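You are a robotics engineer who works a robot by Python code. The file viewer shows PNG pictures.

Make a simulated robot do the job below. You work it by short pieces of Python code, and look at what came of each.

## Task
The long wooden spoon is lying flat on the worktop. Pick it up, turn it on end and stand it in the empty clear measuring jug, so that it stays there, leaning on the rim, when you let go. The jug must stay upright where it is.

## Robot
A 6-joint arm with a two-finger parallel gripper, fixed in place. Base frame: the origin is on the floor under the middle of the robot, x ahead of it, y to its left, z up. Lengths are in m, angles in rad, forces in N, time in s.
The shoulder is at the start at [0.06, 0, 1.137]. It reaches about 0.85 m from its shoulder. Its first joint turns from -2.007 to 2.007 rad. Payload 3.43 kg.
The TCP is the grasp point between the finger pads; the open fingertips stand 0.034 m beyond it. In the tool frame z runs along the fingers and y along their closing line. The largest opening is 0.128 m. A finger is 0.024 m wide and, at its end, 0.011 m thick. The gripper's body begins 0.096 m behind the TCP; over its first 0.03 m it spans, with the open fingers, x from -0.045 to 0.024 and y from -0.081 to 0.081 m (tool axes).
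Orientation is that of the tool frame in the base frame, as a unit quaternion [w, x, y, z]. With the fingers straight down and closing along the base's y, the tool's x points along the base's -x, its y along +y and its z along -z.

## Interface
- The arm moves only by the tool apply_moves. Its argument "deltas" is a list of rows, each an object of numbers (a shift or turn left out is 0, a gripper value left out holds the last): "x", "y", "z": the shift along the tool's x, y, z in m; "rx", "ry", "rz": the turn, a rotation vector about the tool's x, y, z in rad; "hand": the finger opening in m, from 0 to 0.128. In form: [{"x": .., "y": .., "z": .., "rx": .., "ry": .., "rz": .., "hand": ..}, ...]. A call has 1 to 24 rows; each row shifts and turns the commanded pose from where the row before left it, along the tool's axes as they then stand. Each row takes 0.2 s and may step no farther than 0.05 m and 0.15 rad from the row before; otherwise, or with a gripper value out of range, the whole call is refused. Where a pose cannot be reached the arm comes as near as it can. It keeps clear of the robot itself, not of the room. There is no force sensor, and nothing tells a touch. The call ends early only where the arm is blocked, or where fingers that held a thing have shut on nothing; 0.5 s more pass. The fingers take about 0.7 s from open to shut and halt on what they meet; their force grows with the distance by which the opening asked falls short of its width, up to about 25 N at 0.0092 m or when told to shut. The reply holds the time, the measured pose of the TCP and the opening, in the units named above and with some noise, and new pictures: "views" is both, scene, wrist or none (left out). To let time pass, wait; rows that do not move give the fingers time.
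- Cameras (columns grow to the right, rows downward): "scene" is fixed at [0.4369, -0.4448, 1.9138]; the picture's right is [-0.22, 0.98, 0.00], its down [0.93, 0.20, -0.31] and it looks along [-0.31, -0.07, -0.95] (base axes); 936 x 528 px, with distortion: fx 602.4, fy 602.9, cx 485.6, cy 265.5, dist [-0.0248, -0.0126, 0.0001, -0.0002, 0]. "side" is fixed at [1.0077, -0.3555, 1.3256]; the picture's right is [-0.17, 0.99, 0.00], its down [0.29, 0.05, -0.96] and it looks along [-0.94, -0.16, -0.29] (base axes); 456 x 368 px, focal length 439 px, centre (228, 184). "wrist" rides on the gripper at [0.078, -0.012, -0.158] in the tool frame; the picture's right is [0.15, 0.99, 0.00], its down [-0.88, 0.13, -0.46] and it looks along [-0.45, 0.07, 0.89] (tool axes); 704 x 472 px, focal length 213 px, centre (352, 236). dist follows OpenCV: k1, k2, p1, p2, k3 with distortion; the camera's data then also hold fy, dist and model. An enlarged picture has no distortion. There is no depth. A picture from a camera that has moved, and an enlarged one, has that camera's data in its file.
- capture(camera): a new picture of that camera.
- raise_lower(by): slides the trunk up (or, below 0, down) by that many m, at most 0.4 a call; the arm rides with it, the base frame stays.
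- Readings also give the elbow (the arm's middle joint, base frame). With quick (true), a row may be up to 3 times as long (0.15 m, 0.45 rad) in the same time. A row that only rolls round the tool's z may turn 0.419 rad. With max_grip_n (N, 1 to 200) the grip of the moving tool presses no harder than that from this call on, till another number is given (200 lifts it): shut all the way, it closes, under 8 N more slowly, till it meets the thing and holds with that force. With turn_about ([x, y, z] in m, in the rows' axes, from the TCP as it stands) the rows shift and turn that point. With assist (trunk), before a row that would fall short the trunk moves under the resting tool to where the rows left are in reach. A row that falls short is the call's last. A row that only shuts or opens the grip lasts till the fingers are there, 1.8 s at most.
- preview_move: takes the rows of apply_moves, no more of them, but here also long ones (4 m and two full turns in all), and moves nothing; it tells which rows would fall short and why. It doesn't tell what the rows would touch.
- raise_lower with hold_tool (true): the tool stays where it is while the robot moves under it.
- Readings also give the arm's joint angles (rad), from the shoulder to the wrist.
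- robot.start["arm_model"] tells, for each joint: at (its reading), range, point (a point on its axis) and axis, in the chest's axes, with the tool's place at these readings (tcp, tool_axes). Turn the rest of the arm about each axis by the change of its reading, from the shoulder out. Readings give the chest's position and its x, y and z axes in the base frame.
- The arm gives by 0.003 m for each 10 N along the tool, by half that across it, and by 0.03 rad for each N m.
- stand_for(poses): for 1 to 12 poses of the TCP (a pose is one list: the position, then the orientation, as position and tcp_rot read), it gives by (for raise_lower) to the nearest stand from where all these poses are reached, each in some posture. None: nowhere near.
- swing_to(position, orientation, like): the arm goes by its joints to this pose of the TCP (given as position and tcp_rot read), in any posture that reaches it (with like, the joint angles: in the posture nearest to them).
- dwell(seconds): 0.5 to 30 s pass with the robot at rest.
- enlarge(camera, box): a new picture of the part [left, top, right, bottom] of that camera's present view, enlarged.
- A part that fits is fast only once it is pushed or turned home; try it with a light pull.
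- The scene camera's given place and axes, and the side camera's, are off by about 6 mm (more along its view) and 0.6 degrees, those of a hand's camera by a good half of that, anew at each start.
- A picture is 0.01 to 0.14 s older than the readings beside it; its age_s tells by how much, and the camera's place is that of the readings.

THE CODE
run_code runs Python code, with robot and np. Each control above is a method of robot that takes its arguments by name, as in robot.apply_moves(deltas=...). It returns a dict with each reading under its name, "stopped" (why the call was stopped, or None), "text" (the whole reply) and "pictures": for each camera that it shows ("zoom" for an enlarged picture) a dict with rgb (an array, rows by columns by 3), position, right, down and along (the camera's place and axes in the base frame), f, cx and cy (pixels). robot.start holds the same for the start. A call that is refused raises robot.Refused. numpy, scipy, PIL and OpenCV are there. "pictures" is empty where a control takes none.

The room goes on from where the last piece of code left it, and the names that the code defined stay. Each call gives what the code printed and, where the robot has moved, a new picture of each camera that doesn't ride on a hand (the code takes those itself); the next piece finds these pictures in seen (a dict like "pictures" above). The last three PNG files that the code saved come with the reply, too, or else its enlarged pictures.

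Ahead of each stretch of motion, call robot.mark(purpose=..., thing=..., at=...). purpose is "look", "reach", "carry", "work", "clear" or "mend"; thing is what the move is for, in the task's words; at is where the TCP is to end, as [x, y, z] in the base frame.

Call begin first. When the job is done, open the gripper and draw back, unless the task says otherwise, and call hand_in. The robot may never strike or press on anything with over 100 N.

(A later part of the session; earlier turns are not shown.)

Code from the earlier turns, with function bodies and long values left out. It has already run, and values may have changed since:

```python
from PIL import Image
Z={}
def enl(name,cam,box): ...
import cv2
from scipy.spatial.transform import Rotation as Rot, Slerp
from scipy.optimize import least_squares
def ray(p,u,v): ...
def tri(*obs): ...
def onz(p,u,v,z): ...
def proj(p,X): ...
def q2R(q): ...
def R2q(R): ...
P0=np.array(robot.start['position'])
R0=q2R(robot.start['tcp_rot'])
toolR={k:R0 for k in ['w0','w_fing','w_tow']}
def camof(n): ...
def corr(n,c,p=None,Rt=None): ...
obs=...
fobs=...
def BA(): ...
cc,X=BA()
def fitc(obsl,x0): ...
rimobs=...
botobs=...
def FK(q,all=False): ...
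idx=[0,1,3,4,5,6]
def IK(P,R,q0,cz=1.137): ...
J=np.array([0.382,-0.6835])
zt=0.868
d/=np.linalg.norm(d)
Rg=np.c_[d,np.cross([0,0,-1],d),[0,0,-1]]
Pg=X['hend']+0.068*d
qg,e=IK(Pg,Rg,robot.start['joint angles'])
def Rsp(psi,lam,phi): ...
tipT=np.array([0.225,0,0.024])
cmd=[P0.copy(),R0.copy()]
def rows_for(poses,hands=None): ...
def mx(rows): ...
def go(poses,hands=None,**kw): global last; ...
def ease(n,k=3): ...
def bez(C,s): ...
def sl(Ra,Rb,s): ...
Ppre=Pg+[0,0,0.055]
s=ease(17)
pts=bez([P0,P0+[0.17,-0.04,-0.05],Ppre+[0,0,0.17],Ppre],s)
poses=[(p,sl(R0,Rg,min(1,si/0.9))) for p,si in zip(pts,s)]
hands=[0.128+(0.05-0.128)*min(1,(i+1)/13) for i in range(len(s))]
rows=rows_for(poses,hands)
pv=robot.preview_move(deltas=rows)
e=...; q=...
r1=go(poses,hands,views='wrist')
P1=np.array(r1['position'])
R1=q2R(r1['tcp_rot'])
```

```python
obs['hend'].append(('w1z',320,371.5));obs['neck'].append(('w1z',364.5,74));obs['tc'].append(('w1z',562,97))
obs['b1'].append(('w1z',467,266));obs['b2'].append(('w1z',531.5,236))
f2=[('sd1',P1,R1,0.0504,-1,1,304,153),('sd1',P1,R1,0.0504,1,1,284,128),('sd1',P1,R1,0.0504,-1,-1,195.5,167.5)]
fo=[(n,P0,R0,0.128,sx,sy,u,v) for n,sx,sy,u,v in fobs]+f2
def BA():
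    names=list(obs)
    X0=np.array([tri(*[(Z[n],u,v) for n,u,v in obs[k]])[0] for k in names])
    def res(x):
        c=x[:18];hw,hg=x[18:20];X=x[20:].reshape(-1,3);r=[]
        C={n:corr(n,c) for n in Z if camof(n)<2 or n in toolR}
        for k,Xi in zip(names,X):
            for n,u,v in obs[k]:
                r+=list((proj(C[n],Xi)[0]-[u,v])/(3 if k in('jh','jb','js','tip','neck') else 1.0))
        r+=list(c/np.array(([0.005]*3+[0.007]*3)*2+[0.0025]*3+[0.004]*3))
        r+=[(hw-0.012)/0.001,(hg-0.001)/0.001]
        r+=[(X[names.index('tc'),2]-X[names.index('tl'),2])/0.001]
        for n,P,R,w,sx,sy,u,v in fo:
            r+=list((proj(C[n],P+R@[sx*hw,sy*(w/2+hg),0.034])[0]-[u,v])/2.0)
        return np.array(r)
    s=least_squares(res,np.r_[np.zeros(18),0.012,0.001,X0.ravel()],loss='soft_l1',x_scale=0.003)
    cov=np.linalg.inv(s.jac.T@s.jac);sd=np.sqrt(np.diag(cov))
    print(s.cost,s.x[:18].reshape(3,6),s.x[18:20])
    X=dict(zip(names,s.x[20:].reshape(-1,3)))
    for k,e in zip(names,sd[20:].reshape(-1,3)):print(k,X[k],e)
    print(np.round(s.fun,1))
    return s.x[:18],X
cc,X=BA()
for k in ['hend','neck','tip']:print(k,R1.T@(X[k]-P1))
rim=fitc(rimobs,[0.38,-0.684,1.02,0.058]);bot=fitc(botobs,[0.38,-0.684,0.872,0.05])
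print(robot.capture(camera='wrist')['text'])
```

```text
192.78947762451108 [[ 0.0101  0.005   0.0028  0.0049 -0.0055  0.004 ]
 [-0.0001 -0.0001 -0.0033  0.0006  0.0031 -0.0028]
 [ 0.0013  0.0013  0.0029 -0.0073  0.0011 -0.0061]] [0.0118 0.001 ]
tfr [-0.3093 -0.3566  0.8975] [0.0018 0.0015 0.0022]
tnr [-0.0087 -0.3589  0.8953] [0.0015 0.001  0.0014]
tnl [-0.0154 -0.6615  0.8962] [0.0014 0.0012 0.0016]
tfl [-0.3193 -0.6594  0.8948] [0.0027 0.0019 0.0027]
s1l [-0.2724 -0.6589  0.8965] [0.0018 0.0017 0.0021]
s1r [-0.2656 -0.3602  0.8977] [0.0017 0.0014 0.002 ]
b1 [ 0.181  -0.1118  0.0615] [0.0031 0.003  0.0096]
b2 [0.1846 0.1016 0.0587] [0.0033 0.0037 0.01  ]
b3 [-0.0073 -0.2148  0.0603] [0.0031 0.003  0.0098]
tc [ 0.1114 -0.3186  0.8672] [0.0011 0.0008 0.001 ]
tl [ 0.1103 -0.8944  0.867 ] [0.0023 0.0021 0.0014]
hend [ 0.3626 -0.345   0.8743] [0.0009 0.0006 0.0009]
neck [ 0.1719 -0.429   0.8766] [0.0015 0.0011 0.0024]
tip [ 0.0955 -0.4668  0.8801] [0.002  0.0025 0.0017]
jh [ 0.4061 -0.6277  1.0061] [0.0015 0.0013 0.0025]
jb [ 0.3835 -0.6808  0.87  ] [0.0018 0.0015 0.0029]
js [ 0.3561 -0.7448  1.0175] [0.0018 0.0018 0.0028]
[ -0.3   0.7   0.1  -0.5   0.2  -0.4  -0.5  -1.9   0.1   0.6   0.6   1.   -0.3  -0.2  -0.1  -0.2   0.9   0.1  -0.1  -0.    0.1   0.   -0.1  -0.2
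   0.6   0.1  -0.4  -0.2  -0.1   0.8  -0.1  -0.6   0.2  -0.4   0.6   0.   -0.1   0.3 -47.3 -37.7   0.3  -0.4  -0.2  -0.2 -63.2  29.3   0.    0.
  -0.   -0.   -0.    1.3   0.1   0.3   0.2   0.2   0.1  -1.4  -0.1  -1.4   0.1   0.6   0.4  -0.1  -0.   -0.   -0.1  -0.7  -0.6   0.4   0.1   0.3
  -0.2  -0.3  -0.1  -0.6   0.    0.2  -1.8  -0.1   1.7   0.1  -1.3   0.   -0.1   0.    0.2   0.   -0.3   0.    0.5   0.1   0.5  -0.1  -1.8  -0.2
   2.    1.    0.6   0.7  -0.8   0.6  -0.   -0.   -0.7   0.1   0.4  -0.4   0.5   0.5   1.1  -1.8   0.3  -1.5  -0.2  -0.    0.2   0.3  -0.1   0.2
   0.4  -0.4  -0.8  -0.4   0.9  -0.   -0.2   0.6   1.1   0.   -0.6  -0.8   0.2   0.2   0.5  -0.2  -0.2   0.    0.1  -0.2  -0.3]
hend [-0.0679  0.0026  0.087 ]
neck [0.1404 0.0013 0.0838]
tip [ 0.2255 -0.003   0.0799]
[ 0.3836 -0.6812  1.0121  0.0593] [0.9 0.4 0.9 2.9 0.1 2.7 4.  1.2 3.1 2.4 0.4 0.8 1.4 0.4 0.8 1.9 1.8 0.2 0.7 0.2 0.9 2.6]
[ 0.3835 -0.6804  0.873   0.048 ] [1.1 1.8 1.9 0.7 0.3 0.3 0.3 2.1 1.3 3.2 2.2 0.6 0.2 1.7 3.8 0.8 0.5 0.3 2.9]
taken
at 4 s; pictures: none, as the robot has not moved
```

```python
obs['b1'].pop();obs['b2'].pop();obs['b2'].append(('w1z',467,266))
cc,X=BA()
for k in ['hend','neck','tip']:print(k,R1.T@(X[k]-P1))
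rim=fitc(rimobs,[0.38,-0.684,1.02,0.058]);bot=fitc(botobs,[0.38,-0.684,0.872,0.05])
r=robot.capture(camera='wrist');print({k:v for k,v in r.items() if k!='pictures'},{k:v for k,v in r['pictures']['wrist'].items() if k!='rgb'})
```

```text
18.165711804684854 [[ 0.0068  0.0049  0.0037  0.0047 -0.0092  0.003 ]
 [ 0.0001 -0.0009 -0.0014  0.0011  0.0011 -0.0035]
 [ 0.0012  0.0012  0.0034 -0.0078  0.0003 -0.0058]] [0.0117 0.0009]
tfr [-0.3087 -0.3563  0.8964] [0.0018 0.0014 0.002 ]
tnr [-0.0081 -0.3587  0.895 ] [0.0015 0.0009 0.0014]
tnl [-0.015  -0.6614  0.8958] [0.0014 0.0012 0.0016]
tfl [-0.3183 -0.6589  0.8939] [0.0026 0.0018 0.0025]
s1l [-0.2719 -0.6585  0.8956] [0.0018 0.0017 0.002 ]
s1r [-0.2649 -0.3599  0.8967] [0.0017 0.0014 0.0019]
b1 [ 0.1837 -0.1108  0.0521] [0.003  0.0029 0.0089]
b2 [0.1882 0.1036 0.0509] [0.003  0.0036 0.0086]
b3 [-0.0052 -0.2139  0.0522] [0.0031 0.0029 0.0091]
tc [ 0.1119 -0.3185  0.867 ] [0.0011 0.0008 0.001 ]
tl [ 0.1107 -0.8941  0.8668] [0.0022 0.0021 0.0014]
hend [ 0.363  -0.3451  0.8744] [0.0009 0.0006 0.0009]
neck [ 0.1724 -0.4289  0.8764] [0.0015 0.0011 0.0024]
tip [ 0.096  -0.4667  0.8798] [0.002  0.0026 0.0017]
jh [ 0.4059 -0.6282  1.0062] [0.0015 0.0013 0.0024]
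jb [ 0.3838 -0.6813  0.87  ] [0.0018 0.0015 0.0029]
js [ 0.3557 -0.7453  1.0175] [0.0017 0.0017 0.0028]
[-0.2  0.2  0.1 -0.2  0.2 -0.2 -0.4 -2.   0.   0.6  0.5  1.  -0.4 -0.1  0.  -0.2  0.7 -0.  -0.2 -0.   0.2  0.  -0.3 -0.4  0.8  0.2 -0.4 -0.2 -0.1
  0.5 -0.  -0.3  0.1 -0.3  0.2  0.1 -0.4 -0.1  0.3  0.1 -0.6 -0.1  0.1 -0.3  0.1  0.  -0.1 -0.   0.2  1.1  0.   0.3  0.2  0.2  0.  -1.3  0.1 -1.2
 -0.   0.6  0.7 -0.3 -0.1  0.1 -0.3 -0.7 -0.9  0.7  0.2  0.3 -0.1 -0.3 -0.2 -0.6 -0.   0.2 -1.8 -0.1  1.7  0.1 -1.4  0.  -0.1  0.   0.2  0.  -0.2
  0.   0.4  0.1  0.5 -0.1 -1.7 -0.2  1.4  1.   0.7  0.7 -1.3  0.4  0.  -0.2 -0.3  0.2  0.2 -0.5  0.5  0.5  1.4 -1.9  0.1 -1.4 -0.3 -0.1  0.3  0.2
 -0.1  0.1  0.3 -0.2 -0.8 -0.2  0.6 -0.1 -0.1  0.5  1.3 -0.1 -0.3 -0.6 -0.   0.1  0.3 -0.2 -0.3  0.   0.   0.1 -0.4]
hend [-0.0683  0.0024  0.0869]
neck [0.14   0.0012 0.0839]
tip [ 0.225  -0.0031  0.0801]
[ 0.3834 -0.6817  1.0122  0.0593] [1.  0.3 0.8 2.7 0.2 2.6 3.9 1.  3.3 2.5 0.2 0.8 1.5 0.7 0.9 1.9 1.9 0.2 0.8 0.3 1.1 2.8]
[ 0.3838 -0.6808  0.8731  0.048 ] [1.1 1.8 1.8 0.8 0.2 0.3 0.3 2.1 1.2 3.  2.1 0.7 0.4 1.7 3.8 0.8 0.4 0.3 2.9]
{'stopped': None, 'text': 'taken', 'taken': ''} {'position': array([ 0.2341, -0.4162,  1.1171]), 'right': array([-0.5284,  0.8489,  0.0018]), 'down': array([0.7549, 0.4689, 0.4586]), 'along': array([ 0.3884,  0.2437, -0.8887]), 'f': 212.8, 'cx': 352.0, 'cy': 236.0, 'age_s': 0.131}
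at 4 s; pictures: none, as the robot has not moved
```

```python
Pg=np.array([0.3003,-0.3727,0.9033])
robot.mark(purpose='reach',thing='long wooden spoon',at=[float(v) for v in Pg])
Pa=cmd[0].copy()
r2=go([(Pa+(Pg-Pa)*s,Rg) for s in [0.22,0.55,0.82,0.95,1.0]])
enl('sd2','side',[240,265,316,340])
enl('w2z','wrist',[290,150,420,290])
```

```text
clock: 5.1
position: [0.2984, -0.3721, 0.9044]
tcp_rot: [0.002, -0.203, 0.979, 0.002]
width: 0.0502
joint angles: [1.0, 0.658, 0.0, 1.724, 0.005, 0.761, -1.412]
elbow: [0.1747, -0.1791, 1.3517]
joints allow a turn about the tool's z of: [4.363, -1.571]
trunk travel left (down, up): [-0.817, 0.173]
chest position: [0.0007, -0.0006, 1.1377]
chest axes: [[1.0, 0.0, 0.0001], [0.0, 1.0, -0.0002], [-0.0001, 0.0002, 1.0]]
err [-0.0019  0.0006  0.0011] [ 0.0047 -0.0031 -0.0026]
sd2 (368, 456, 3) {'position': array([ 1.0077, -0.3555,  1.3256]), 'right': array([-0.1695,  0.9855,  0.    ]), 'down': array([ 0.2871,  0.0494, -0.9566]), 'along': array([-0.9428, -0.1622, -0.2913]), 'f': 2155.6, 'cx': -17.3, 'cy': -397.4, 'age_s': 0.113}
w2z (472, 704, 3) {'position': array([ 0.2322, -0.4135,  1.0614]), 'right': array([-0.5287,  0.8488,  0.0029]), 'down': array([0.7551, 0.4687, 0.4584]), 'along': array([ 0.3877,  0.2445, -0.8888]), 'f': 717.4, 'cx': 341.9, 'cy': 289.9, 'age_s': 0.104}
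at 5 s; pictures: scene, side, sd2.png, w2z.png
```

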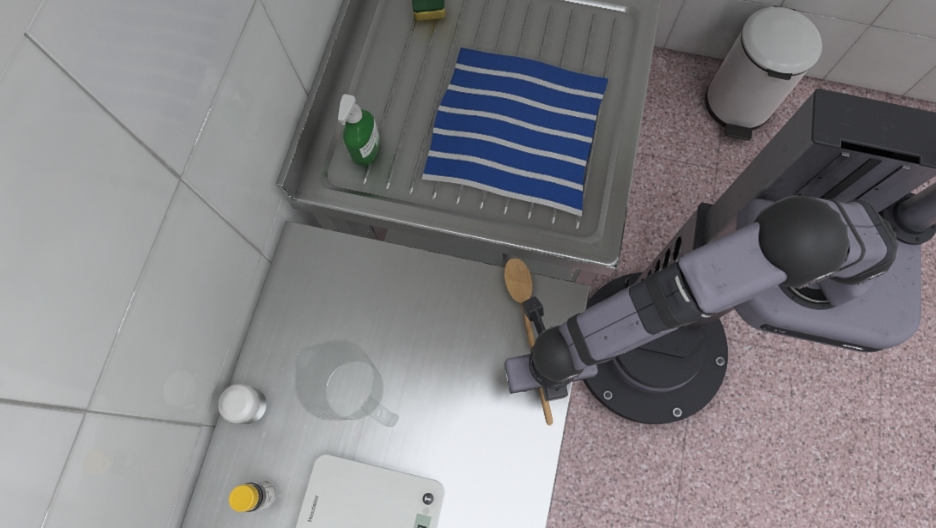

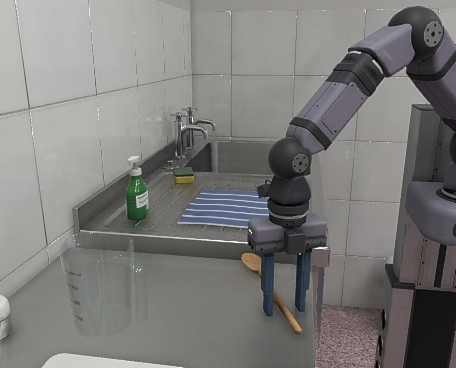

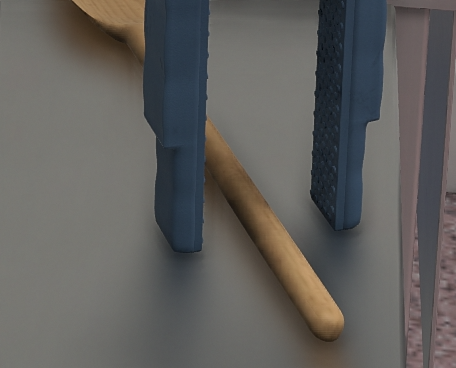

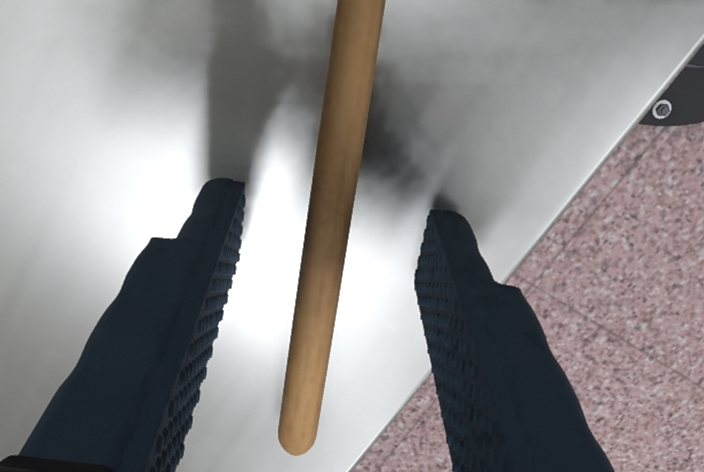

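```python
r3=robot.apply_moves(deltas=[{'hand':0.0}]);print(r3['text'])
P3=np.array(r3['position']);R3=q2R(r3['tcp_rot'])
inH={k:R3.T@(X[k]-P3) for k in ['hend','neck','tip']};print(inH)
enl('sd3','side',[240,265,316,340])
r=robot.capture(camera='wrist');Z['w3']=r['pictures']['wrist'];toolR['w3']=R3;Image.fromarray(Z['w3']['rgb']).save('w3.png')
enl('w3z','wrist',[290,150,420,290]);toolR['w3z']=R3
```

```text
clock: 5.9
position: [0.2987, -0.3726, 0.9043]
tcp_rot: [0.001, -0.203, 0.979, 0.001]
width: 0.0113
joint angles: [1.0, 0.658, 0.0, 1.724, 0.003, 0.759, -1.412]
elbow: [0.1747, -0.1791, 1.3517]
joints allow a turn about the tool's z of: [4.363, -1.571]
trunk travel left (down, up): [-0.817, 0.173]
chest position: [0.0008, -0.0008, 1.1377]
chest axes: [[1.0, 0.0, 0.0], [0.0, 1.0, 0.0], [0.0, 0.0, 1.0]]
{'hend': array([-0.0699, -0.0004,  0.03  ]), 'neck': array([ 0.1384, -0.0015,  0.0276]), 'tip': array([ 0.2234, -0.0058,  0.0239])}
sd3 (368, 456, 3) {'position': array([ 1.0077, -0.3555,  1.3256]), 'right': array([-0.1695,  0.9855,  0.    ]), 'down': array([ 0.2871,  0.0494, -0.9566]), 'along': array([-0.9428, -0.1622, -0.2913]), 'f': 2155.6, 'cx': -17.3, 'cy': -397.4, 'age_s': 0.111}
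w3z (472, 704, 3) {'position': array([ 0.2323, -0.4137,  1.0614]), 'right': array([-0.5286,  0.8488,  0.0015]), 'down': array([0.755 , 0.4693, 0.4578]), 'along': array([ 0.3879,  0.2431, -0.8891]), 'f': 717.4, 'cx': 341.9, 'cy': 289.9, 'age_s': 0.135}
at 6 s; pictures: scene, side, sd3.png, w3.png, w3z.png
```

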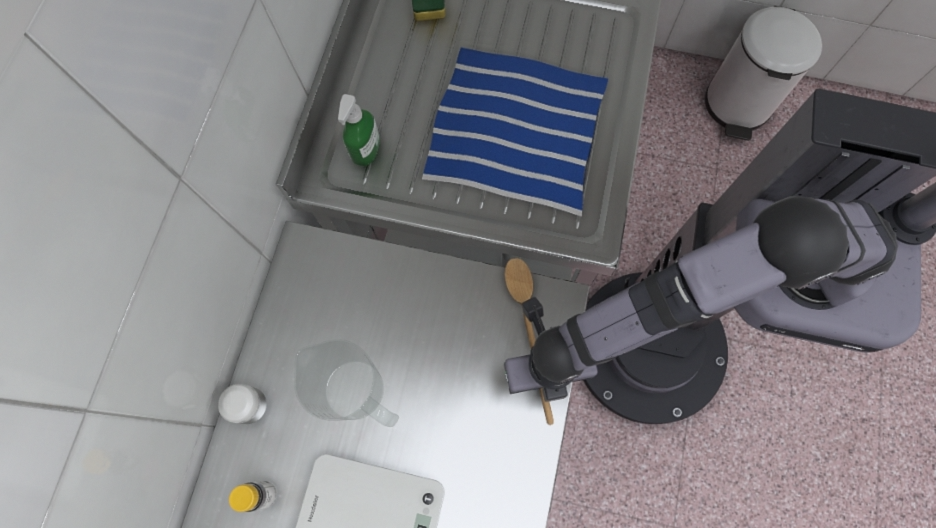

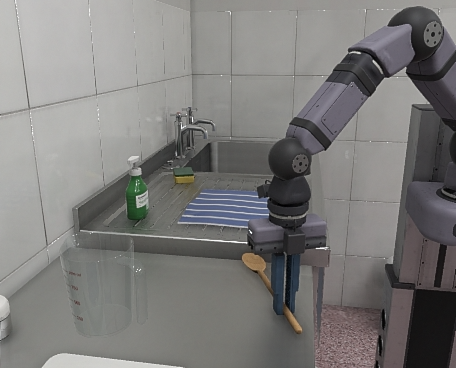

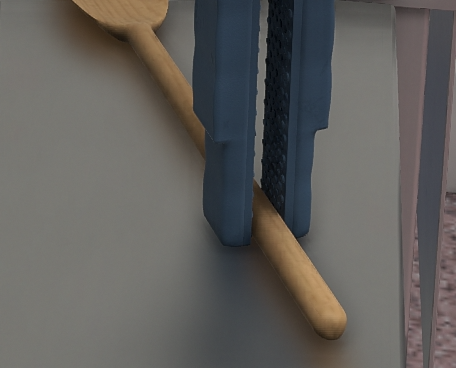

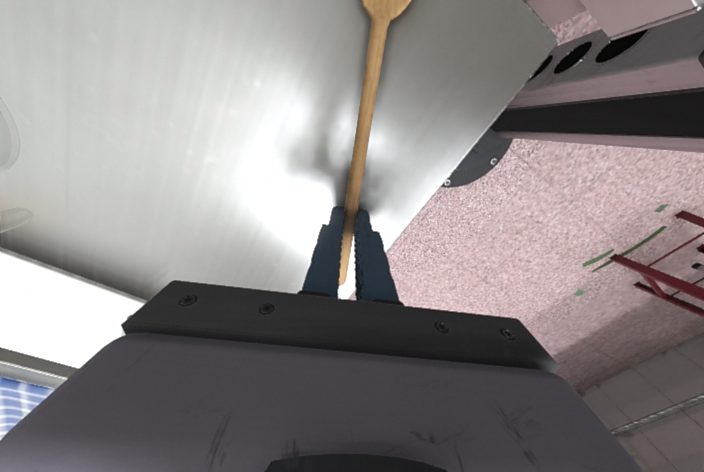

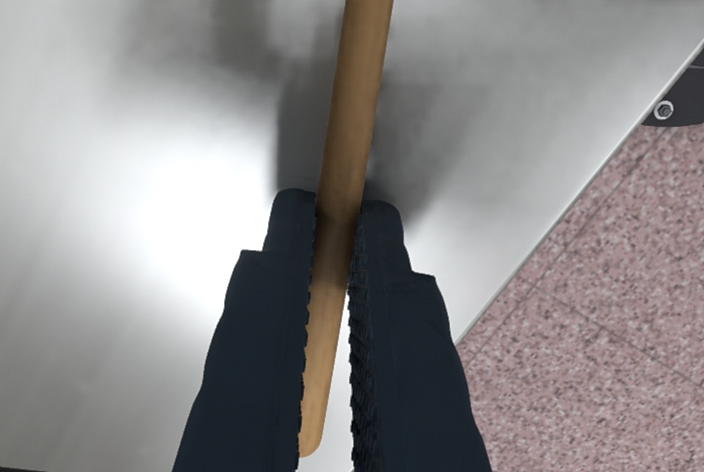

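```python
J=np.array([0.3835,-0.6813]);tipT=np.array([0.2235,-0.001,0.024])
PSI,PHI=24,53
R2_,t=Rsp(PSI,10,PHI);P2_=np.r_[J,1.045]-0.005*t-R2_@tipT
R4_,t=Rsp(PSI,32,PHI);P4_=np.r_[J,0.876]-0.038*t-R4_@tipT
print(P2_,P4_)
robot.mark(purpose='carry',thing='long wooden spoon',at=[float(v) for v in P4_])
Pa=cmd[0].copy();Pl=Pa+[0.004,-0.003,0.06]
r4=go([(Pa+np.array([0.004*s*s,-0.003*s*s,0.06*s]),Rg) for s in [0.1,0.35,0.7,1.0]],views='wrist')
Image.fromarray(r4['pictures']['wrist']['rgb']).save('w4.png')
enl('sd4','side',[220,215,330,330])
```

```text
[ 0.3941 -0.655   1.2675] [ 0.4384 -0.6352  1.0728]
clock: 7.2
position: [0.3052, -0.3773, 0.9629]
tcp_rot: [0.002, -0.203, 0.979, 0.001]
width: 0.0112
joint angles: [0.998, 0.56, 0.0, 1.665, 0.005, 0.915, -1.41]
elbow: [0.1591, -0.1566, 1.3708]
joints allow a turn about the tool's z of: [4.363, -1.571]
trunk travel left (down, up): [-0.817, 0.173]
chest position: [0.0009, -0.0009, 1.1377]
chest axes: [[1.0, 0.0, -0.0001], [0.0, 1.0, 0.0001], [0.0001, -0.0001, 1.0]]
err [ 0.0009 -0.0016 -0.0004] [ 0.0028 -0.0035 -0.0026]
sd4 (368, 456, 3) {'position': array([ 1.0077, -0.3555,  1.3256]), 'right': array([-0.1695,  0.9855,  0.    ]), 'down': array([ 0.2871,  0.0494, -0.9566]), 'along': array([-0.9428, -0.1622, -0.2913]), 'f': 1405.8, 'cx': 77.6, 'cy': -99.2, 'age_s': 0.124}
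at 7 s; pictures: scene, side, w4.png, sd4.png
```

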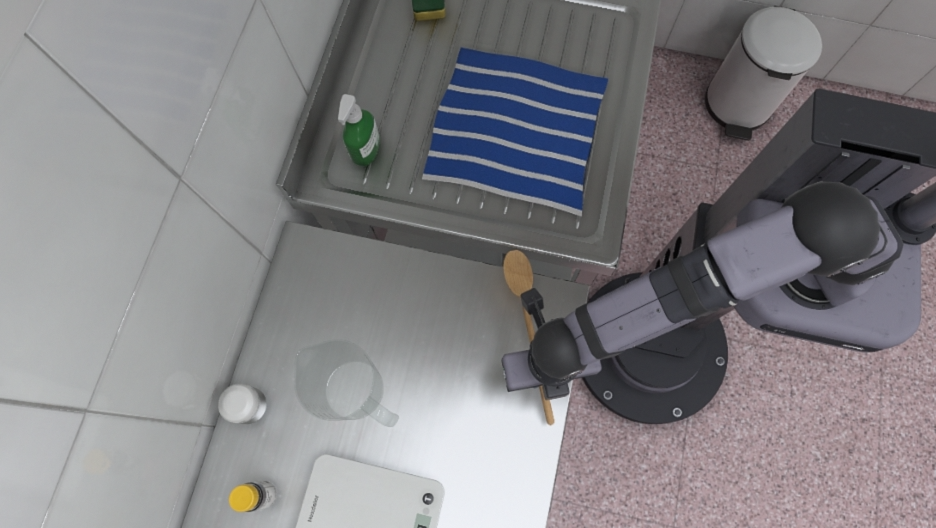

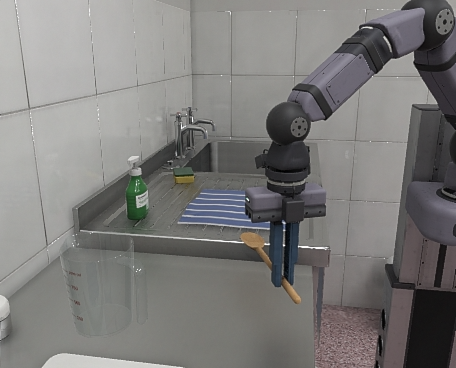

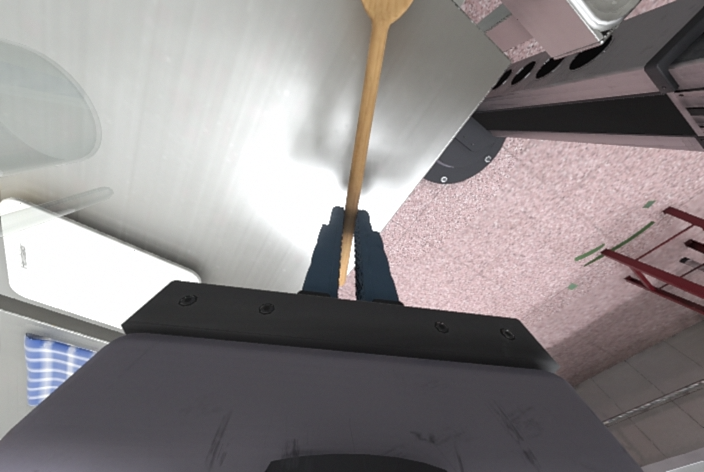

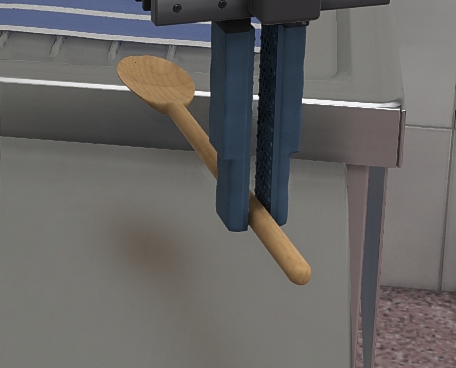

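```python
Pa,Ra=cmd[0].copy(),cmd[1].copy()
s=ease(20)
pts=bez([Pa,Pa+[0.015,-0.02,0.15],P2_+[-0.02,0.11,0.0],P2_],s)
poses=[(p,sl(Ra,R2_,si)) for p,si in zip(pts,s)]
rows=rows_for(poses);print(mx(rows))
q=r4['joint angles']
for p,r in poses:
    q,e=IK(p,r,q);tp=p+r@tipT;print(p,'tip',tp,'%.3f'%np.linalg.norm(tp[:2]-J),q[idx],round(e,4))
print(IK(P4_,R4_,q))
print(robot.preview_move(deltas=rows)['text'])
```

```text
(np.float64(0.025805179044176545), np.float64(0.09340834280126059))
[ 0.3051 -0.3768  0.9706] tip [ 0.1003 -0.465   0.9418] 0.356 [ 1.0047  0.5357  1.6757  0.0239  0.9146 -1.4203] 0.0
[ 0.3067 -0.3795  0.985 ] tip [ 0.1018 -0.4637  0.9468] 0.356 [ 1.026   0.499   1.6849  0.0724  0.9124 -1.4493] 0.0
[ 0.3096 -0.3848  1.0062] tip [ 0.1055 -0.463   0.9538] 0.353 [ 1.0587  0.4522  1.6897  0.1466  0.9136 -1.4922] 0.0
[ 0.3135 -0.3928  1.0304] tip [ 0.1118 -0.4642  0.9614] 0.348 [ 1.0972  0.4094  1.6837  0.2345  0.92   -1.5397] 0.0
[ 0.3178 -0.4025  1.054 ] tip [ 0.1202 -0.4674  0.9686] 0.339 [ 1.1353  0.3786  1.668   0.3231  0.9296 -1.5829] 0.0
[ 0.3224 -0.4137  1.0768] tip [ 0.1306 -0.4725  0.9754] 0.328 [ 1.1721  0.3588  1.6448  0.412   0.9404 -1.6212] 0.0
[ 0.3274 -0.4262  1.0988] tip [ 0.1428 -0.4792  0.9819] 0.314 [ 1.2069  0.3488  1.6158  0.5011  0.9509 -1.6543] 0.0
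[ 0.3326 -0.44    1.12  ] tip [ 0.1568 -0.4877  0.9883] 0.298 [ 1.2391  0.3477  1.5823  0.5902  0.9597 -1.6823] 0.0
[ 0.338  -0.4549  1.1403] tip [ 0.1724 -0.4978  0.9945] 0.280 [ 1.268   0.3547  1.5454  0.6794  0.9658 -1.7057] 0.0
[ 0.3437 -0.4709  1.1598] tip [ 0.1896 -0.5095  1.0007] 0.259 [ 1.2934  0.369   1.5055  0.769   0.9685 -1.7255] 0.0
[ 0.3494 -0.4879  1.1783] tip [ 0.2081 -0.5229  1.007 ] 0.236 [ 1.315   0.3901  1.4628  0.8591  0.9672 -1.7423] 0.0
[ 0.3553 -0.506   1.1957] tip [ 0.2279 -0.5379  1.0133] 0.212 [ 1.3325  0.4178  1.4172  0.95    0.9617 -1.7573] 0.0
[ 0.3613 -0.5251  1.212 ] tip [ 0.2487 -0.5545  1.0197] 0.185 [ 1.3459  0.4522  1.3681  1.042   0.9521 -1.7713] 0.0
[ 0.3673 -0.5452  1.227 ] tip [ 0.2705 -0.5729  1.026 ] 0.157 [ 1.3553  0.4934  1.3143  1.1353  0.9385 -1.7853] 0.0
[ 0.3734 -0.5665  1.2403] tip [ 0.293  -0.593   1.0321] 0.126 [ 1.361   0.5424  1.2545  1.2301  0.9215 -1.7998] 0.0
[ 0.3793 -0.5888  1.2517] tip [ 0.3161 -0.6149  1.0376] 0.095 [ 1.3632  0.6002  1.1864  1.3266  0.9014 -1.8154] 0.0
[ 0.3851 -0.6123  1.2606] tip [ 0.3394 -0.6387  1.0421] 0.061 [ 1.3623  0.6687  1.1073  1.4245  0.8788 -1.8321] 0.0
[ 0.3898 -0.6334  1.2656] tip [ 0.3593 -0.6605  1.0446] 0.032 [ 1.3595  0.7377  1.0282  1.5094  0.858  -1.8474] 0.0
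[ 0.3927 -0.6477  1.2673] tip [ 0.3724 -0.6756  1.0451] 0.012 [ 1.3569  0.7898  0.9684  1.5665  0.8434 -1.858 ] 0.0
[ 0.3941 -0.655   1.2675] tip [ 0.3789 -0.6833  1.045 ] 0.005 [ 1.3553  0.818   0.9361  1.5951  0.836  -1.8634] 0.0
(array([ 1.2285,  0.9379,  0.    ,  1.1941,  1.8001,  0.6251, -2.5496]), np.float64(2.367063555069827e-12))
every row is in reach
at 7 s; pictures: scene, side
```

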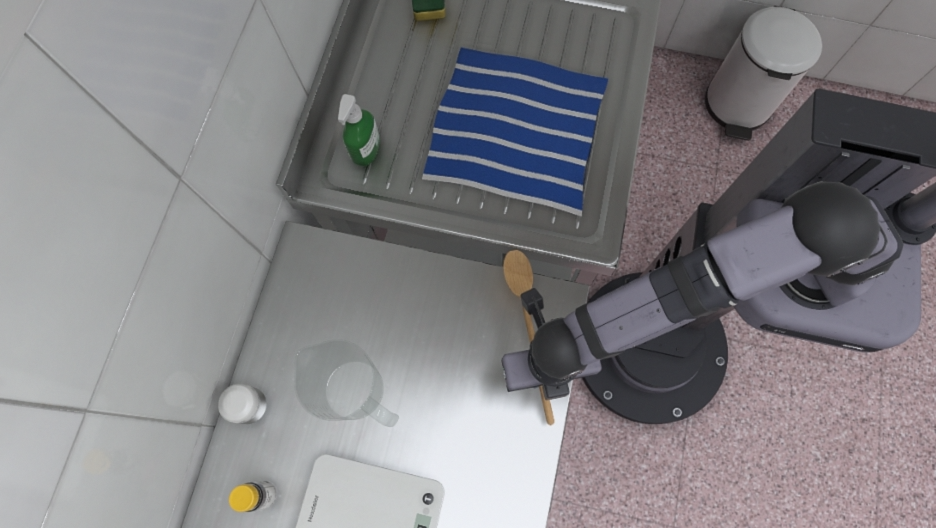

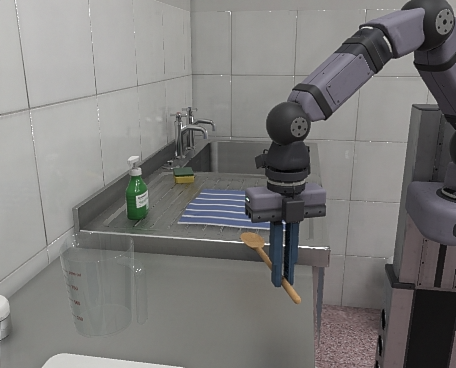

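```python
robot.mark(purpose='carry',thing='long wooden spoon',at=[float(v) for v in P4_])
r5=go(poses,views='wrist')
P5=np.array(r5['position']);R5=q2R(r5['tcp_rot'])
Z['w5']=r5['pictures']['wrist'];toolR['w5']=R5;Image.fromarray(Z['w5']['rgb']).save('w5.png')
enl('sd5','side',[20,150,180,290])
enl('sc5','scene',[250,320,450,440])
for n in ['sd5','sc5']:print(n,proj(corr(n,cc),np.array([P5+R5@v for v in [tipT,inH['neck'],inH['hend']]])))
```

```text
clock: 9.5
position: [0.3374, -0.4537, 1.1386]
tcp_rot: [0.305, -0.056, 0.945, -0.104]
width: 0.0002
joint angles: [1.267, 0.353, 0.0, 1.553, 0.677, 0.962, -1.705]
elbow: [0.1015, -0.1271, 1.4064]
joints allow a turn about the tool's z of: [4.712, -1.222]
trunk travel left (down, up): [-0.817, 0.173]
chest position: [0.0009, -0.0007, 1.1377]
chest axes: [[1.0, 0.0, -0.0001], [0.0, 1.0, -0.0001], [0.0001, 0.0001, 1.0]]
stopped in row 10: the held thing left the tool; the commanded pose is now the measured one
err [-0.0567  0.2013 -0.1289] [0.1023 0.8337 0.3539]
sd5 (368, 456, 3) {'position': array([ 1.0077, -0.3555,  1.3256]), 'right': array([-0.1695,  0.9855,  0.    ]), 'down': array([ 0.2871,  0.0494, -0.9566]), 'along': array([-0.9428, -0.1622, -0.2913]), 'f': 1154.8, 'cx': 564.5, 'cy': 89.4, 'age_s': 0.12}
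sc5 (526, 936, 3) {'position': array([ 0.4369, -0.4448,  1.9138]), 'right': array([-0.2152,  0.9766,  0.    ]), 'down': array([ 0.9271,  0.2043, -0.3143]), 'along': array([-0.307 , -0.0677, -0.9493]), 'f': 2617.8, 'cx': 1060.5, 'cy': -236.7, 'age_s': 0.109}
sd5 [[565.0535 178.3054]
 [567.1545 155.7471]
 [581.7124  66.0696]]
sc5 [[1066.0322 -192.1797]
 [1059.7115  -29.4595]
 [1053.7693  477.9595]]
at 10 s; pictures: scene, side, w5.png, sd5.png, sc5.png
```

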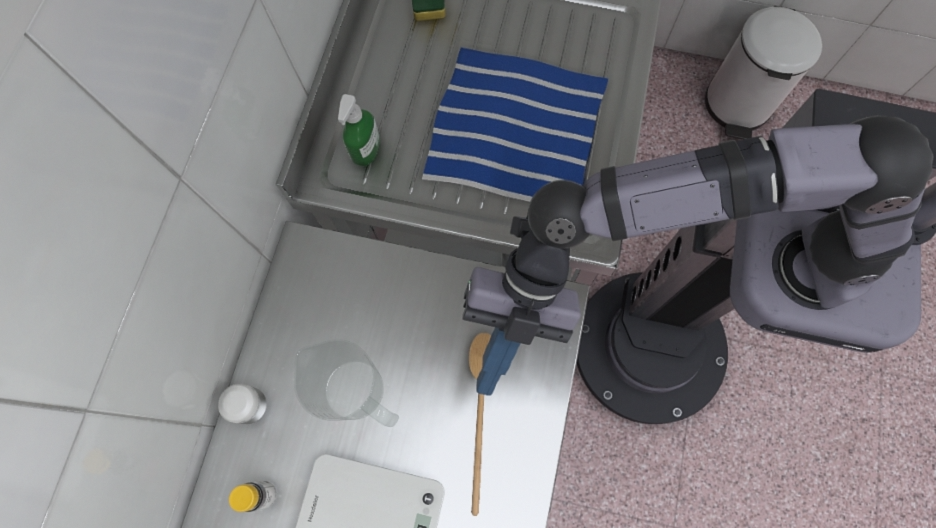

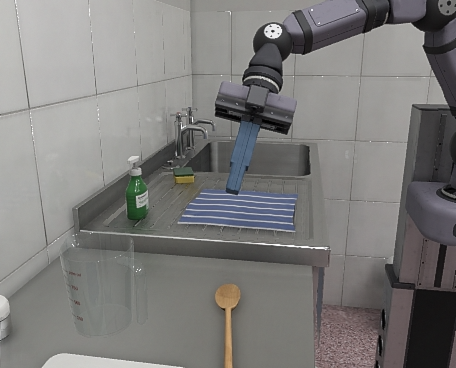

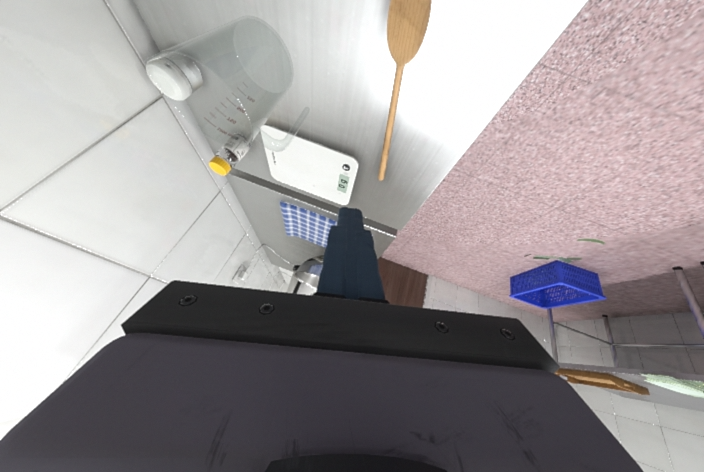

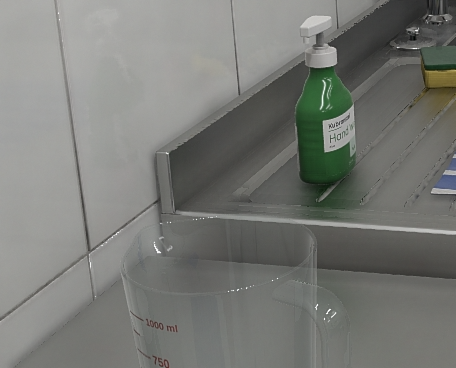

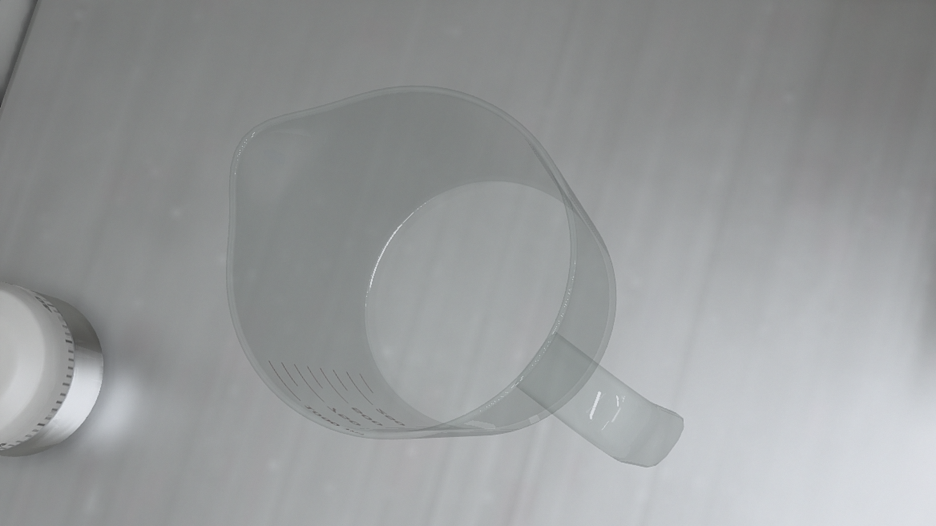

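```python
cmd[0],cmd[1]=P5.copy(),R5.copy()
enl('sc6','scene',[400,325,560,525])
enl('sd6','side',[180,275,280,368])
enl('w6z','wrist',[300,0,500,195]);toolR['w6z']=R5
print(r5['tcp_rot'])
```

```text
sc6 (526, 936, 3) {'position': array([ 0.4369, -0.4448,  1.9138]), 'right': array([-0.2152,  0.9766,  0.    ]), 'down': array([ 0.9271,  0.2043, -0.3143]), 'along': array([-0.307 , -0.0677, -0.9493]), 'f': 1573.6, 'cx': 482.5, 'cy': -155.4, 'age_s': 0.109}
sd6 (368, 456, 3) {'position': array([ 1.0077, -0.3555,  1.3256]), 'right': array([-0.1695,  0.9855,  0.    ]), 'down': array([ 0.2871,  0.0494, -0.9566]), 'along': array([-0.9428, -0.1622, -0.2913]), 'f': 1738.4, 'cx': 220.1, 'cy': -360.1, 'age_s': 0.12}
w6z (472, 704, 3) {'position': array([ 0.1828, -0.4523,  1.2222]), 'right': array([-0.1592,  0.937 , -0.3108]), 'down': array([0.438 , 0.3491, 0.8284]), 'along': array([ 0.8848, -0.0042, -0.466 ]), 'f': 515.1, 'cx': 235.8, 'cy': 571.2, 'age_s': 0.11}
[0.305, -0.056, 0.945, -0.104]
at 10 s; pictures: sc6.png, sd6.png, w6z.png
```

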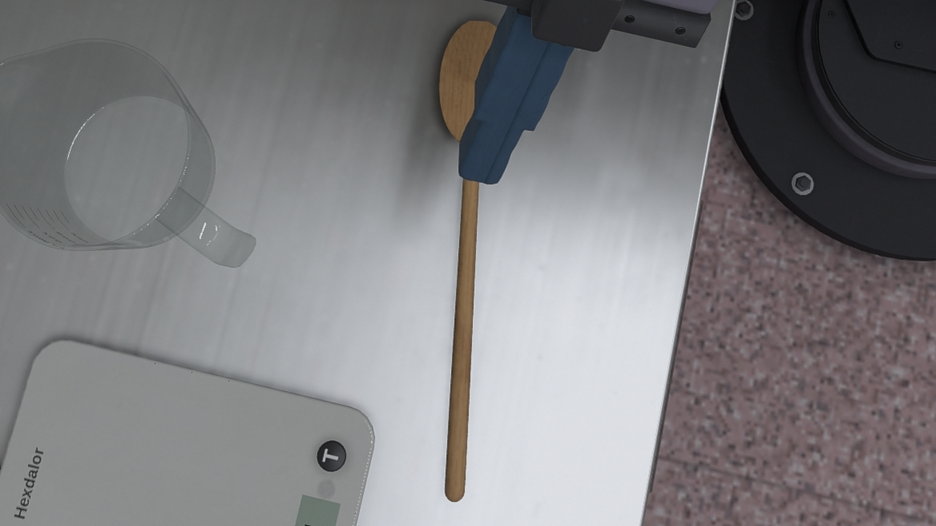

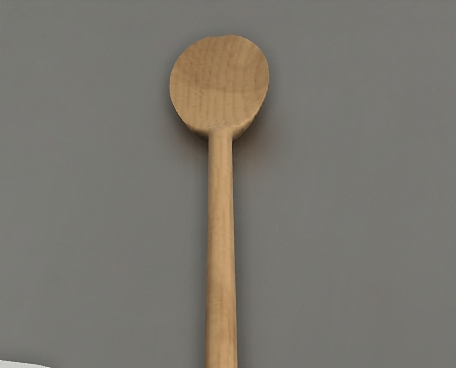

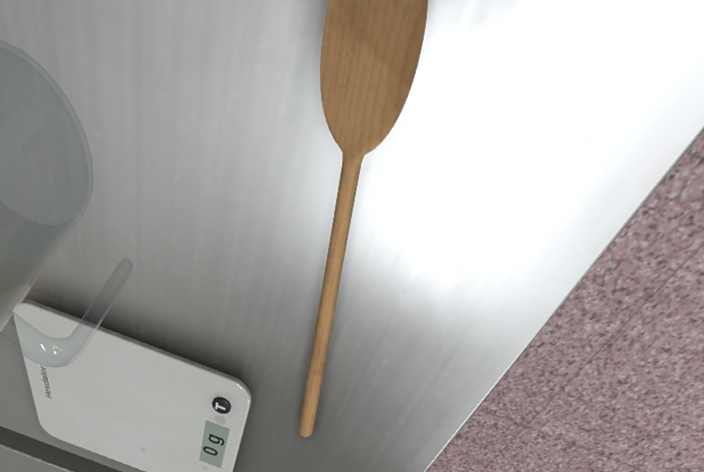

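```python
a=Z['w3']['rgb'];b=r4['pictures']['wrist']['rgb']
def up(im,box,k=6): return cv2.resize(np.ascontiguousarray(im[box[1]:box[3],box[0]:box[2]]),None,fx=k,fy=k,interpolation=cv2.INTER_CUBIC)
Image.fromarray(np.vstack([np.hstack([up(a,[345,0,425,60]),up(b,[345,0,425,60])]),np.hstack([up(a,[310,240,390,300]),up(b,[310,240,390,300])])])).save('cmp.png')
P4=np.array(r4['position']);R4=q2R(r4['tcp_rot'])
print(proj(corr('sd4',cc),np.array([P4+R4@v for v in [tipT,inH['neck'],inH['hend']]])))
print(proj(corr('sd3',cc),np.array([P3+R3@v for v in [tipT,inH['neck'],inH['hend']]])))
```

```text
[[136.1168  49.7262]
 [172.0384 104.5827]
 [297.8458 277.9566]]
[[ 82.4905 -58.6209]
 [137.0857  33.1067]
 [326.5831 322.7572]]
at 10 s; pictures: cmp.png
```

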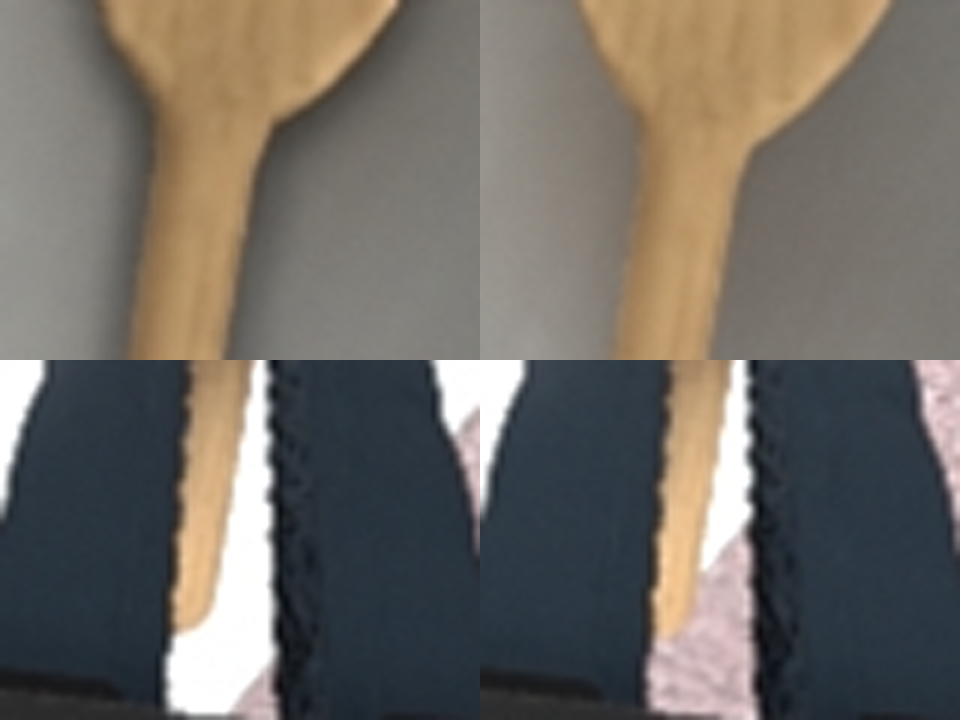

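```python
C=lambda n:corr(n,cc)
he=tri((C('sc6'),455,492.5),(C('w6z'),305.5,431));nk=tri((C('sd6'),220.5,135),(C('w6z'),353,155));tp=tri((C('sc6'),476,20),(C('sd6'),221,36))
print(he,nk,tp)
print(onz(C('sc6'),455,492.5,0.8744),onz(C('sc6'),470.5,186,0.876),onz(C('sc6'),476,20,0.880),onz(C('w6z'),305.5,431,0.8744),onz(C('w6z'),353,155,0.8764),onz(C('sd6'),220.5,135,0.8764),onz(C('sd6'),222,366,0.875))
he=onz(C('sc6'),455,492.5,0.8744);m=onz(C('sc6'),470.5,186,0.876)
d=m-he;d[2]=0;d/=np.linalg.norm(d);print(d)
Rg=np.c_[d,np.cross([0,0,-1],d),[0,0,-1]]
Lg=0.19
Pg=he+(0.2933-Lg)*d;Pg[2]=0.902;print(Pg,IK(Pg,Rg,r5['joint angles']))
Pa,Ra=cmd[0].copy(),cmd[1].copy();Ppre=Pg+[0,0,0.03]
s=ease(11,2)
pts=bez([Pa,Pa+[0.05,0,-0.05],Ppre+[0,0,0.08],Ppre],s)
poses=[(p,sl(Ra,Rg,min(1,si/0.92))) for p,si in zip(pts,s)]
hands=[0.045]*len(s)
print(mx(rows_for(poses,hands)))
q=r5['joint angles']
for p,r in poses:
    q,e=IK(p,r,q);print(p,q[idx],round(e,4))
```

```text
(array([ 0.5291, -0.4352,  0.8763]), [0.0002, 0.0002]) (array([ 0.323 , -0.4706,  0.877 ]), [0.0003, 0.0003]) (array([ 0.2399, -0.486 ,  0.8796]), [0.0013, 0.0013])
[ 0.5293 -0.4355  0.8744] [ 0.3468 -0.4669  0.876 ] [ 0.2401 -0.4873  0.88  ] [ 0.531  -0.4349  0.8744] [ 0.3233 -0.4704  0.8764] [ 0.322  -0.4711  0.8764] [ 0.4713 -0.4454  0.875 ]
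[-0.9855 -0.1699  0.    ]
[ 0.4275 -0.453   0.902 ] (array([ 0.8892,  1.162 ,  0.    ,  0.7553,  0.0001,  1.2243, -1.0601]), np.float64(2.8192499331980444e-11))
(np.float64(0.024570281231055792), np.float64(0.07611094521387354))
[ 0.3442 -0.4537  1.1315] [ 1.24    0.3728  1.5307  0.6339  0.956  -1.6611] 0.0
[ 0.3572 -0.4537  1.1168] [ 1.1901  0.4189  1.4828  0.5523  0.9528 -1.5763] 0.0
[ 0.3721 -0.4536  1.0972] [ 1.1328  0.4837  1.4165  0.4536  0.9616 -1.4752] 0.0
[ 0.3854 -0.4535  1.0766] [ 1.0811  0.556   1.3423  0.3611  0.984  -1.3818] 0.0
[ 0.3972 -0.4534  1.055 ] [ 1.0349  0.6356  1.2595  0.2766  1.019  -1.2982] 0.0
[ 0.4072 -0.4533  1.0326] [ 0.994   0.7226  1.1665  0.2008  1.0659 -1.2255] 0.0
[ 0.4154 -0.4532  1.0094] [ 0.9581  0.8175  1.0613  0.1336  1.1243 -1.1639] 0.0
[ 0.4217 -0.4531  0.9856] [ 0.927   0.9219  0.9401  0.0742  1.1949 -1.1137] 0.0
[ 0.4257 -0.453   0.9614] [ 0.9006  1.0394  0.7947  0.0217  1.2806 -1.0747] 0.0
[ 0.4273 -0.453   0.9418] [ 0.8895  1.1094  0.7246  0.0001  1.3075 -1.0604] 0.0
[ 0.4275 -0.453   0.932 ] [ 0.8892  1.1212  0.7345  0.0001  1.2859 -1.0601] 0.0
at 10 s; pictures: none, as the robot has not moved
```

```python
pv=robot.preview_move(deltas=rows_for(poses+[(Pg,Rg)],hands+[None]));print(pv['text'])
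if 'every row' in pv['text']:
    robot.mark(purpose='mend',thing='long wooden spoon',at=[float(v) for v in Pg])
    r6=go(poses,hands)
    P6=np.array(r6['position']);R6=q2R(r6['tcp_rot'])
    enl('w7z','wrist',[250,0,480,320]);toolR['w7z']=R6
    enl('sd7','side',[180,275,280,368])
```

```text
every row is in reach
clock: 12.3
position: [0.4282, -0.4534, 0.9307]
tcp_rot: [0.001, -0.085, 0.996, -0.001]
width: 0.045
joint angles: [0.892, 1.124, 0.0, 0.733, 0.002, 1.285, -1.061]
elbow: [0.2381, -0.22, 1.2321]
joints allow a turn about the tool's z of: [4.014, -1.92]
trunk travel left (down, up): [-0.817, 0.173]
chest position: [0.0008, -0.0008, 1.1377]
chest axes: [[1.0, 0.0, 0.0], [0.0, 1.0, 0.0], [0.0, 0.0, 1.0]]
err [ 0.0007 -0.0004 -0.0013] [-0.0018 -0.0022 -0.0005]
w7z (472, 704, 3) {'position': array([ 0.3525, -0.4791,  1.0895]), 'right': array([-0.3126,  0.9499, -0.0019]), 'down': array([0.8443, 0.2789, 0.4575]), 'along': array([ 0.4351,  0.1414, -0.8892]), 'f': 313.9, 'cx': 332.8, 'cy': 348.1, 'age_s': 0.132}
sd7 (368, 456, 3) {'position': array([ 1.0077, -0.3555,  1.3256]), 'right': array([-0.1695,  0.9855,  0.    ]), 'down': array([ 0.2871,  0.0494, -0.9566]), 'along': array([-0.9428, -0.1622, -0.2913]), 'f': 1738.4, 'cx': 220.1, 'cy': -360.1, 'age_s': 0.108}
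at 12 s; pictures: scene, side, w7z.png, sd7.png
```

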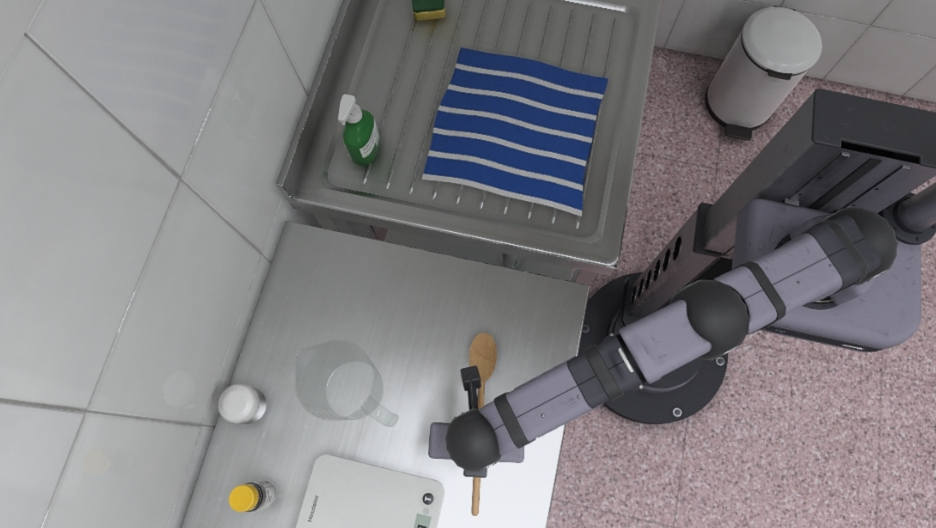

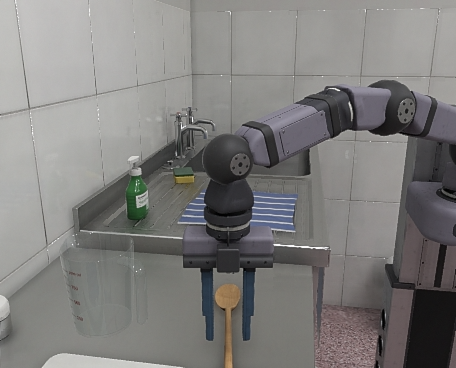

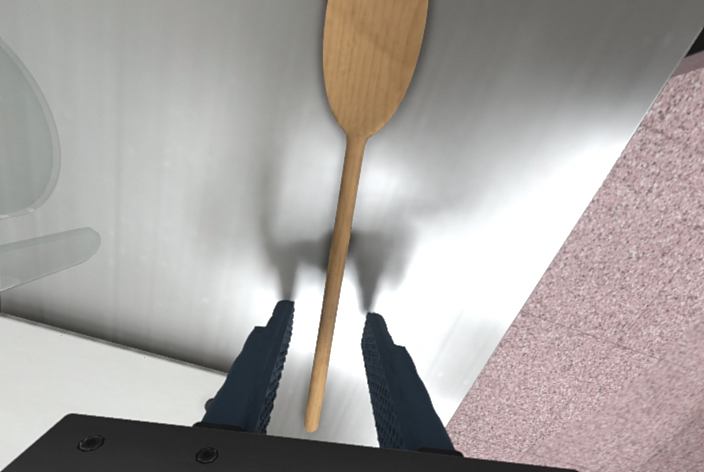

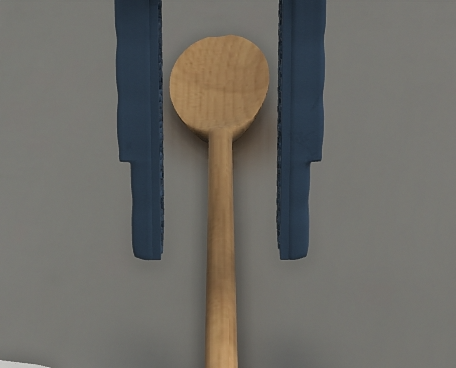

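```python
nk=tri((C('sd7'),220.5,135),(C('w7z'),355.5,137),(C('w6z'),353,155));h2=tri((C('sc6'),455,492.5),(C('w7z'),312,426));print(nk,h2)
print(R6.T@(nk[0]-P6),R6.T@(h2[0]-P6))
print(proj(C('sd7'),np.array([P6+R6@[-0.012,sy*0.0234,0.034] for sy in(-1,1)])))
off=(R6.T@((nk[0]+h2[0])/2-P6))[1];print(off)
if abs(off)<0.004:
    Pg=Pg+off*Rg[:,1];Pg[2]=0.9028
    Pa=cmd[0].copy()
    r7=go([(Pa+(Pg-Pa)*s,Rg) for s in [0.35,0.72,0.92,1.0]])
    enl('w8z','wrist',[290,150,420,290])
    enl('sd8','side',[190,306,266,368])
```

```text
(array([ 0.3233, -0.4713,  0.8769]), [0.0005, 0.0014, 0.001]) (array([ 0.529 , -0.4357,  0.878 ]), [0.0002, 0.0002])
[0.1066 0.0002 0.0536] [-0.1023  0.0005  0.0529]
[[159.7717 262.6314]
 [280.2955 262.7302]]
0.000356340131806023
clock: 13.2
position: [0.4273, -0.4531, 0.9033]
tcp_rot: [0.001, -0.085, 0.996, -0.001]
width: 0.0447
joint angles: [0.89, 1.168, 0.0, 0.742, 0.002, 1.234, -1.061]
elbow: [0.2419, -0.2195, 1.2204]
joints allow a turn about the tool's z of: [4.014, -1.92]
trunk travel left (down, up): [-0.817, 0.173]
chest position: [0.0006, -0.0005, 1.1377]
chest axes: [[1.0, 0.0, 0.0002], [0.0, 1.0, -0.0003], [-0.0002, 0.0003, 1.0]]
err [-0.0001 -0.0004  0.0005] [-0.0018 -0.0022 -0.0005]
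w8z (472, 704, 3) {'position': array([ 0.3535, -0.4797,  1.0614]), 'right': array([-0.3111,  0.9504, -0.0005]), 'down': array([0.8454, 0.277 , 0.4568]), 'along': array([ 0.4343,  0.1417, -0.8896]), 'f': 717.4, 'cx': 341.9, 'cy': 289.9, 'age_s': 0.113}
sd8 (368, 456, 3) {'position': array([ 1.0077, -0.3555,  1.3256]), 'right': array([-0.1695,  0.9855,  0.    ]), 'down': array([ 0.2871,  0.0494, -0.9566]), 'along': array([-0.9428, -0.1622, -0.2913]), 'f': 2607.6, 'cx': 228.0, 'cy': -724.1, 'age_s': 0.122}
at 13 s; pictures: scene, side, w8z.png, sd8.png
```

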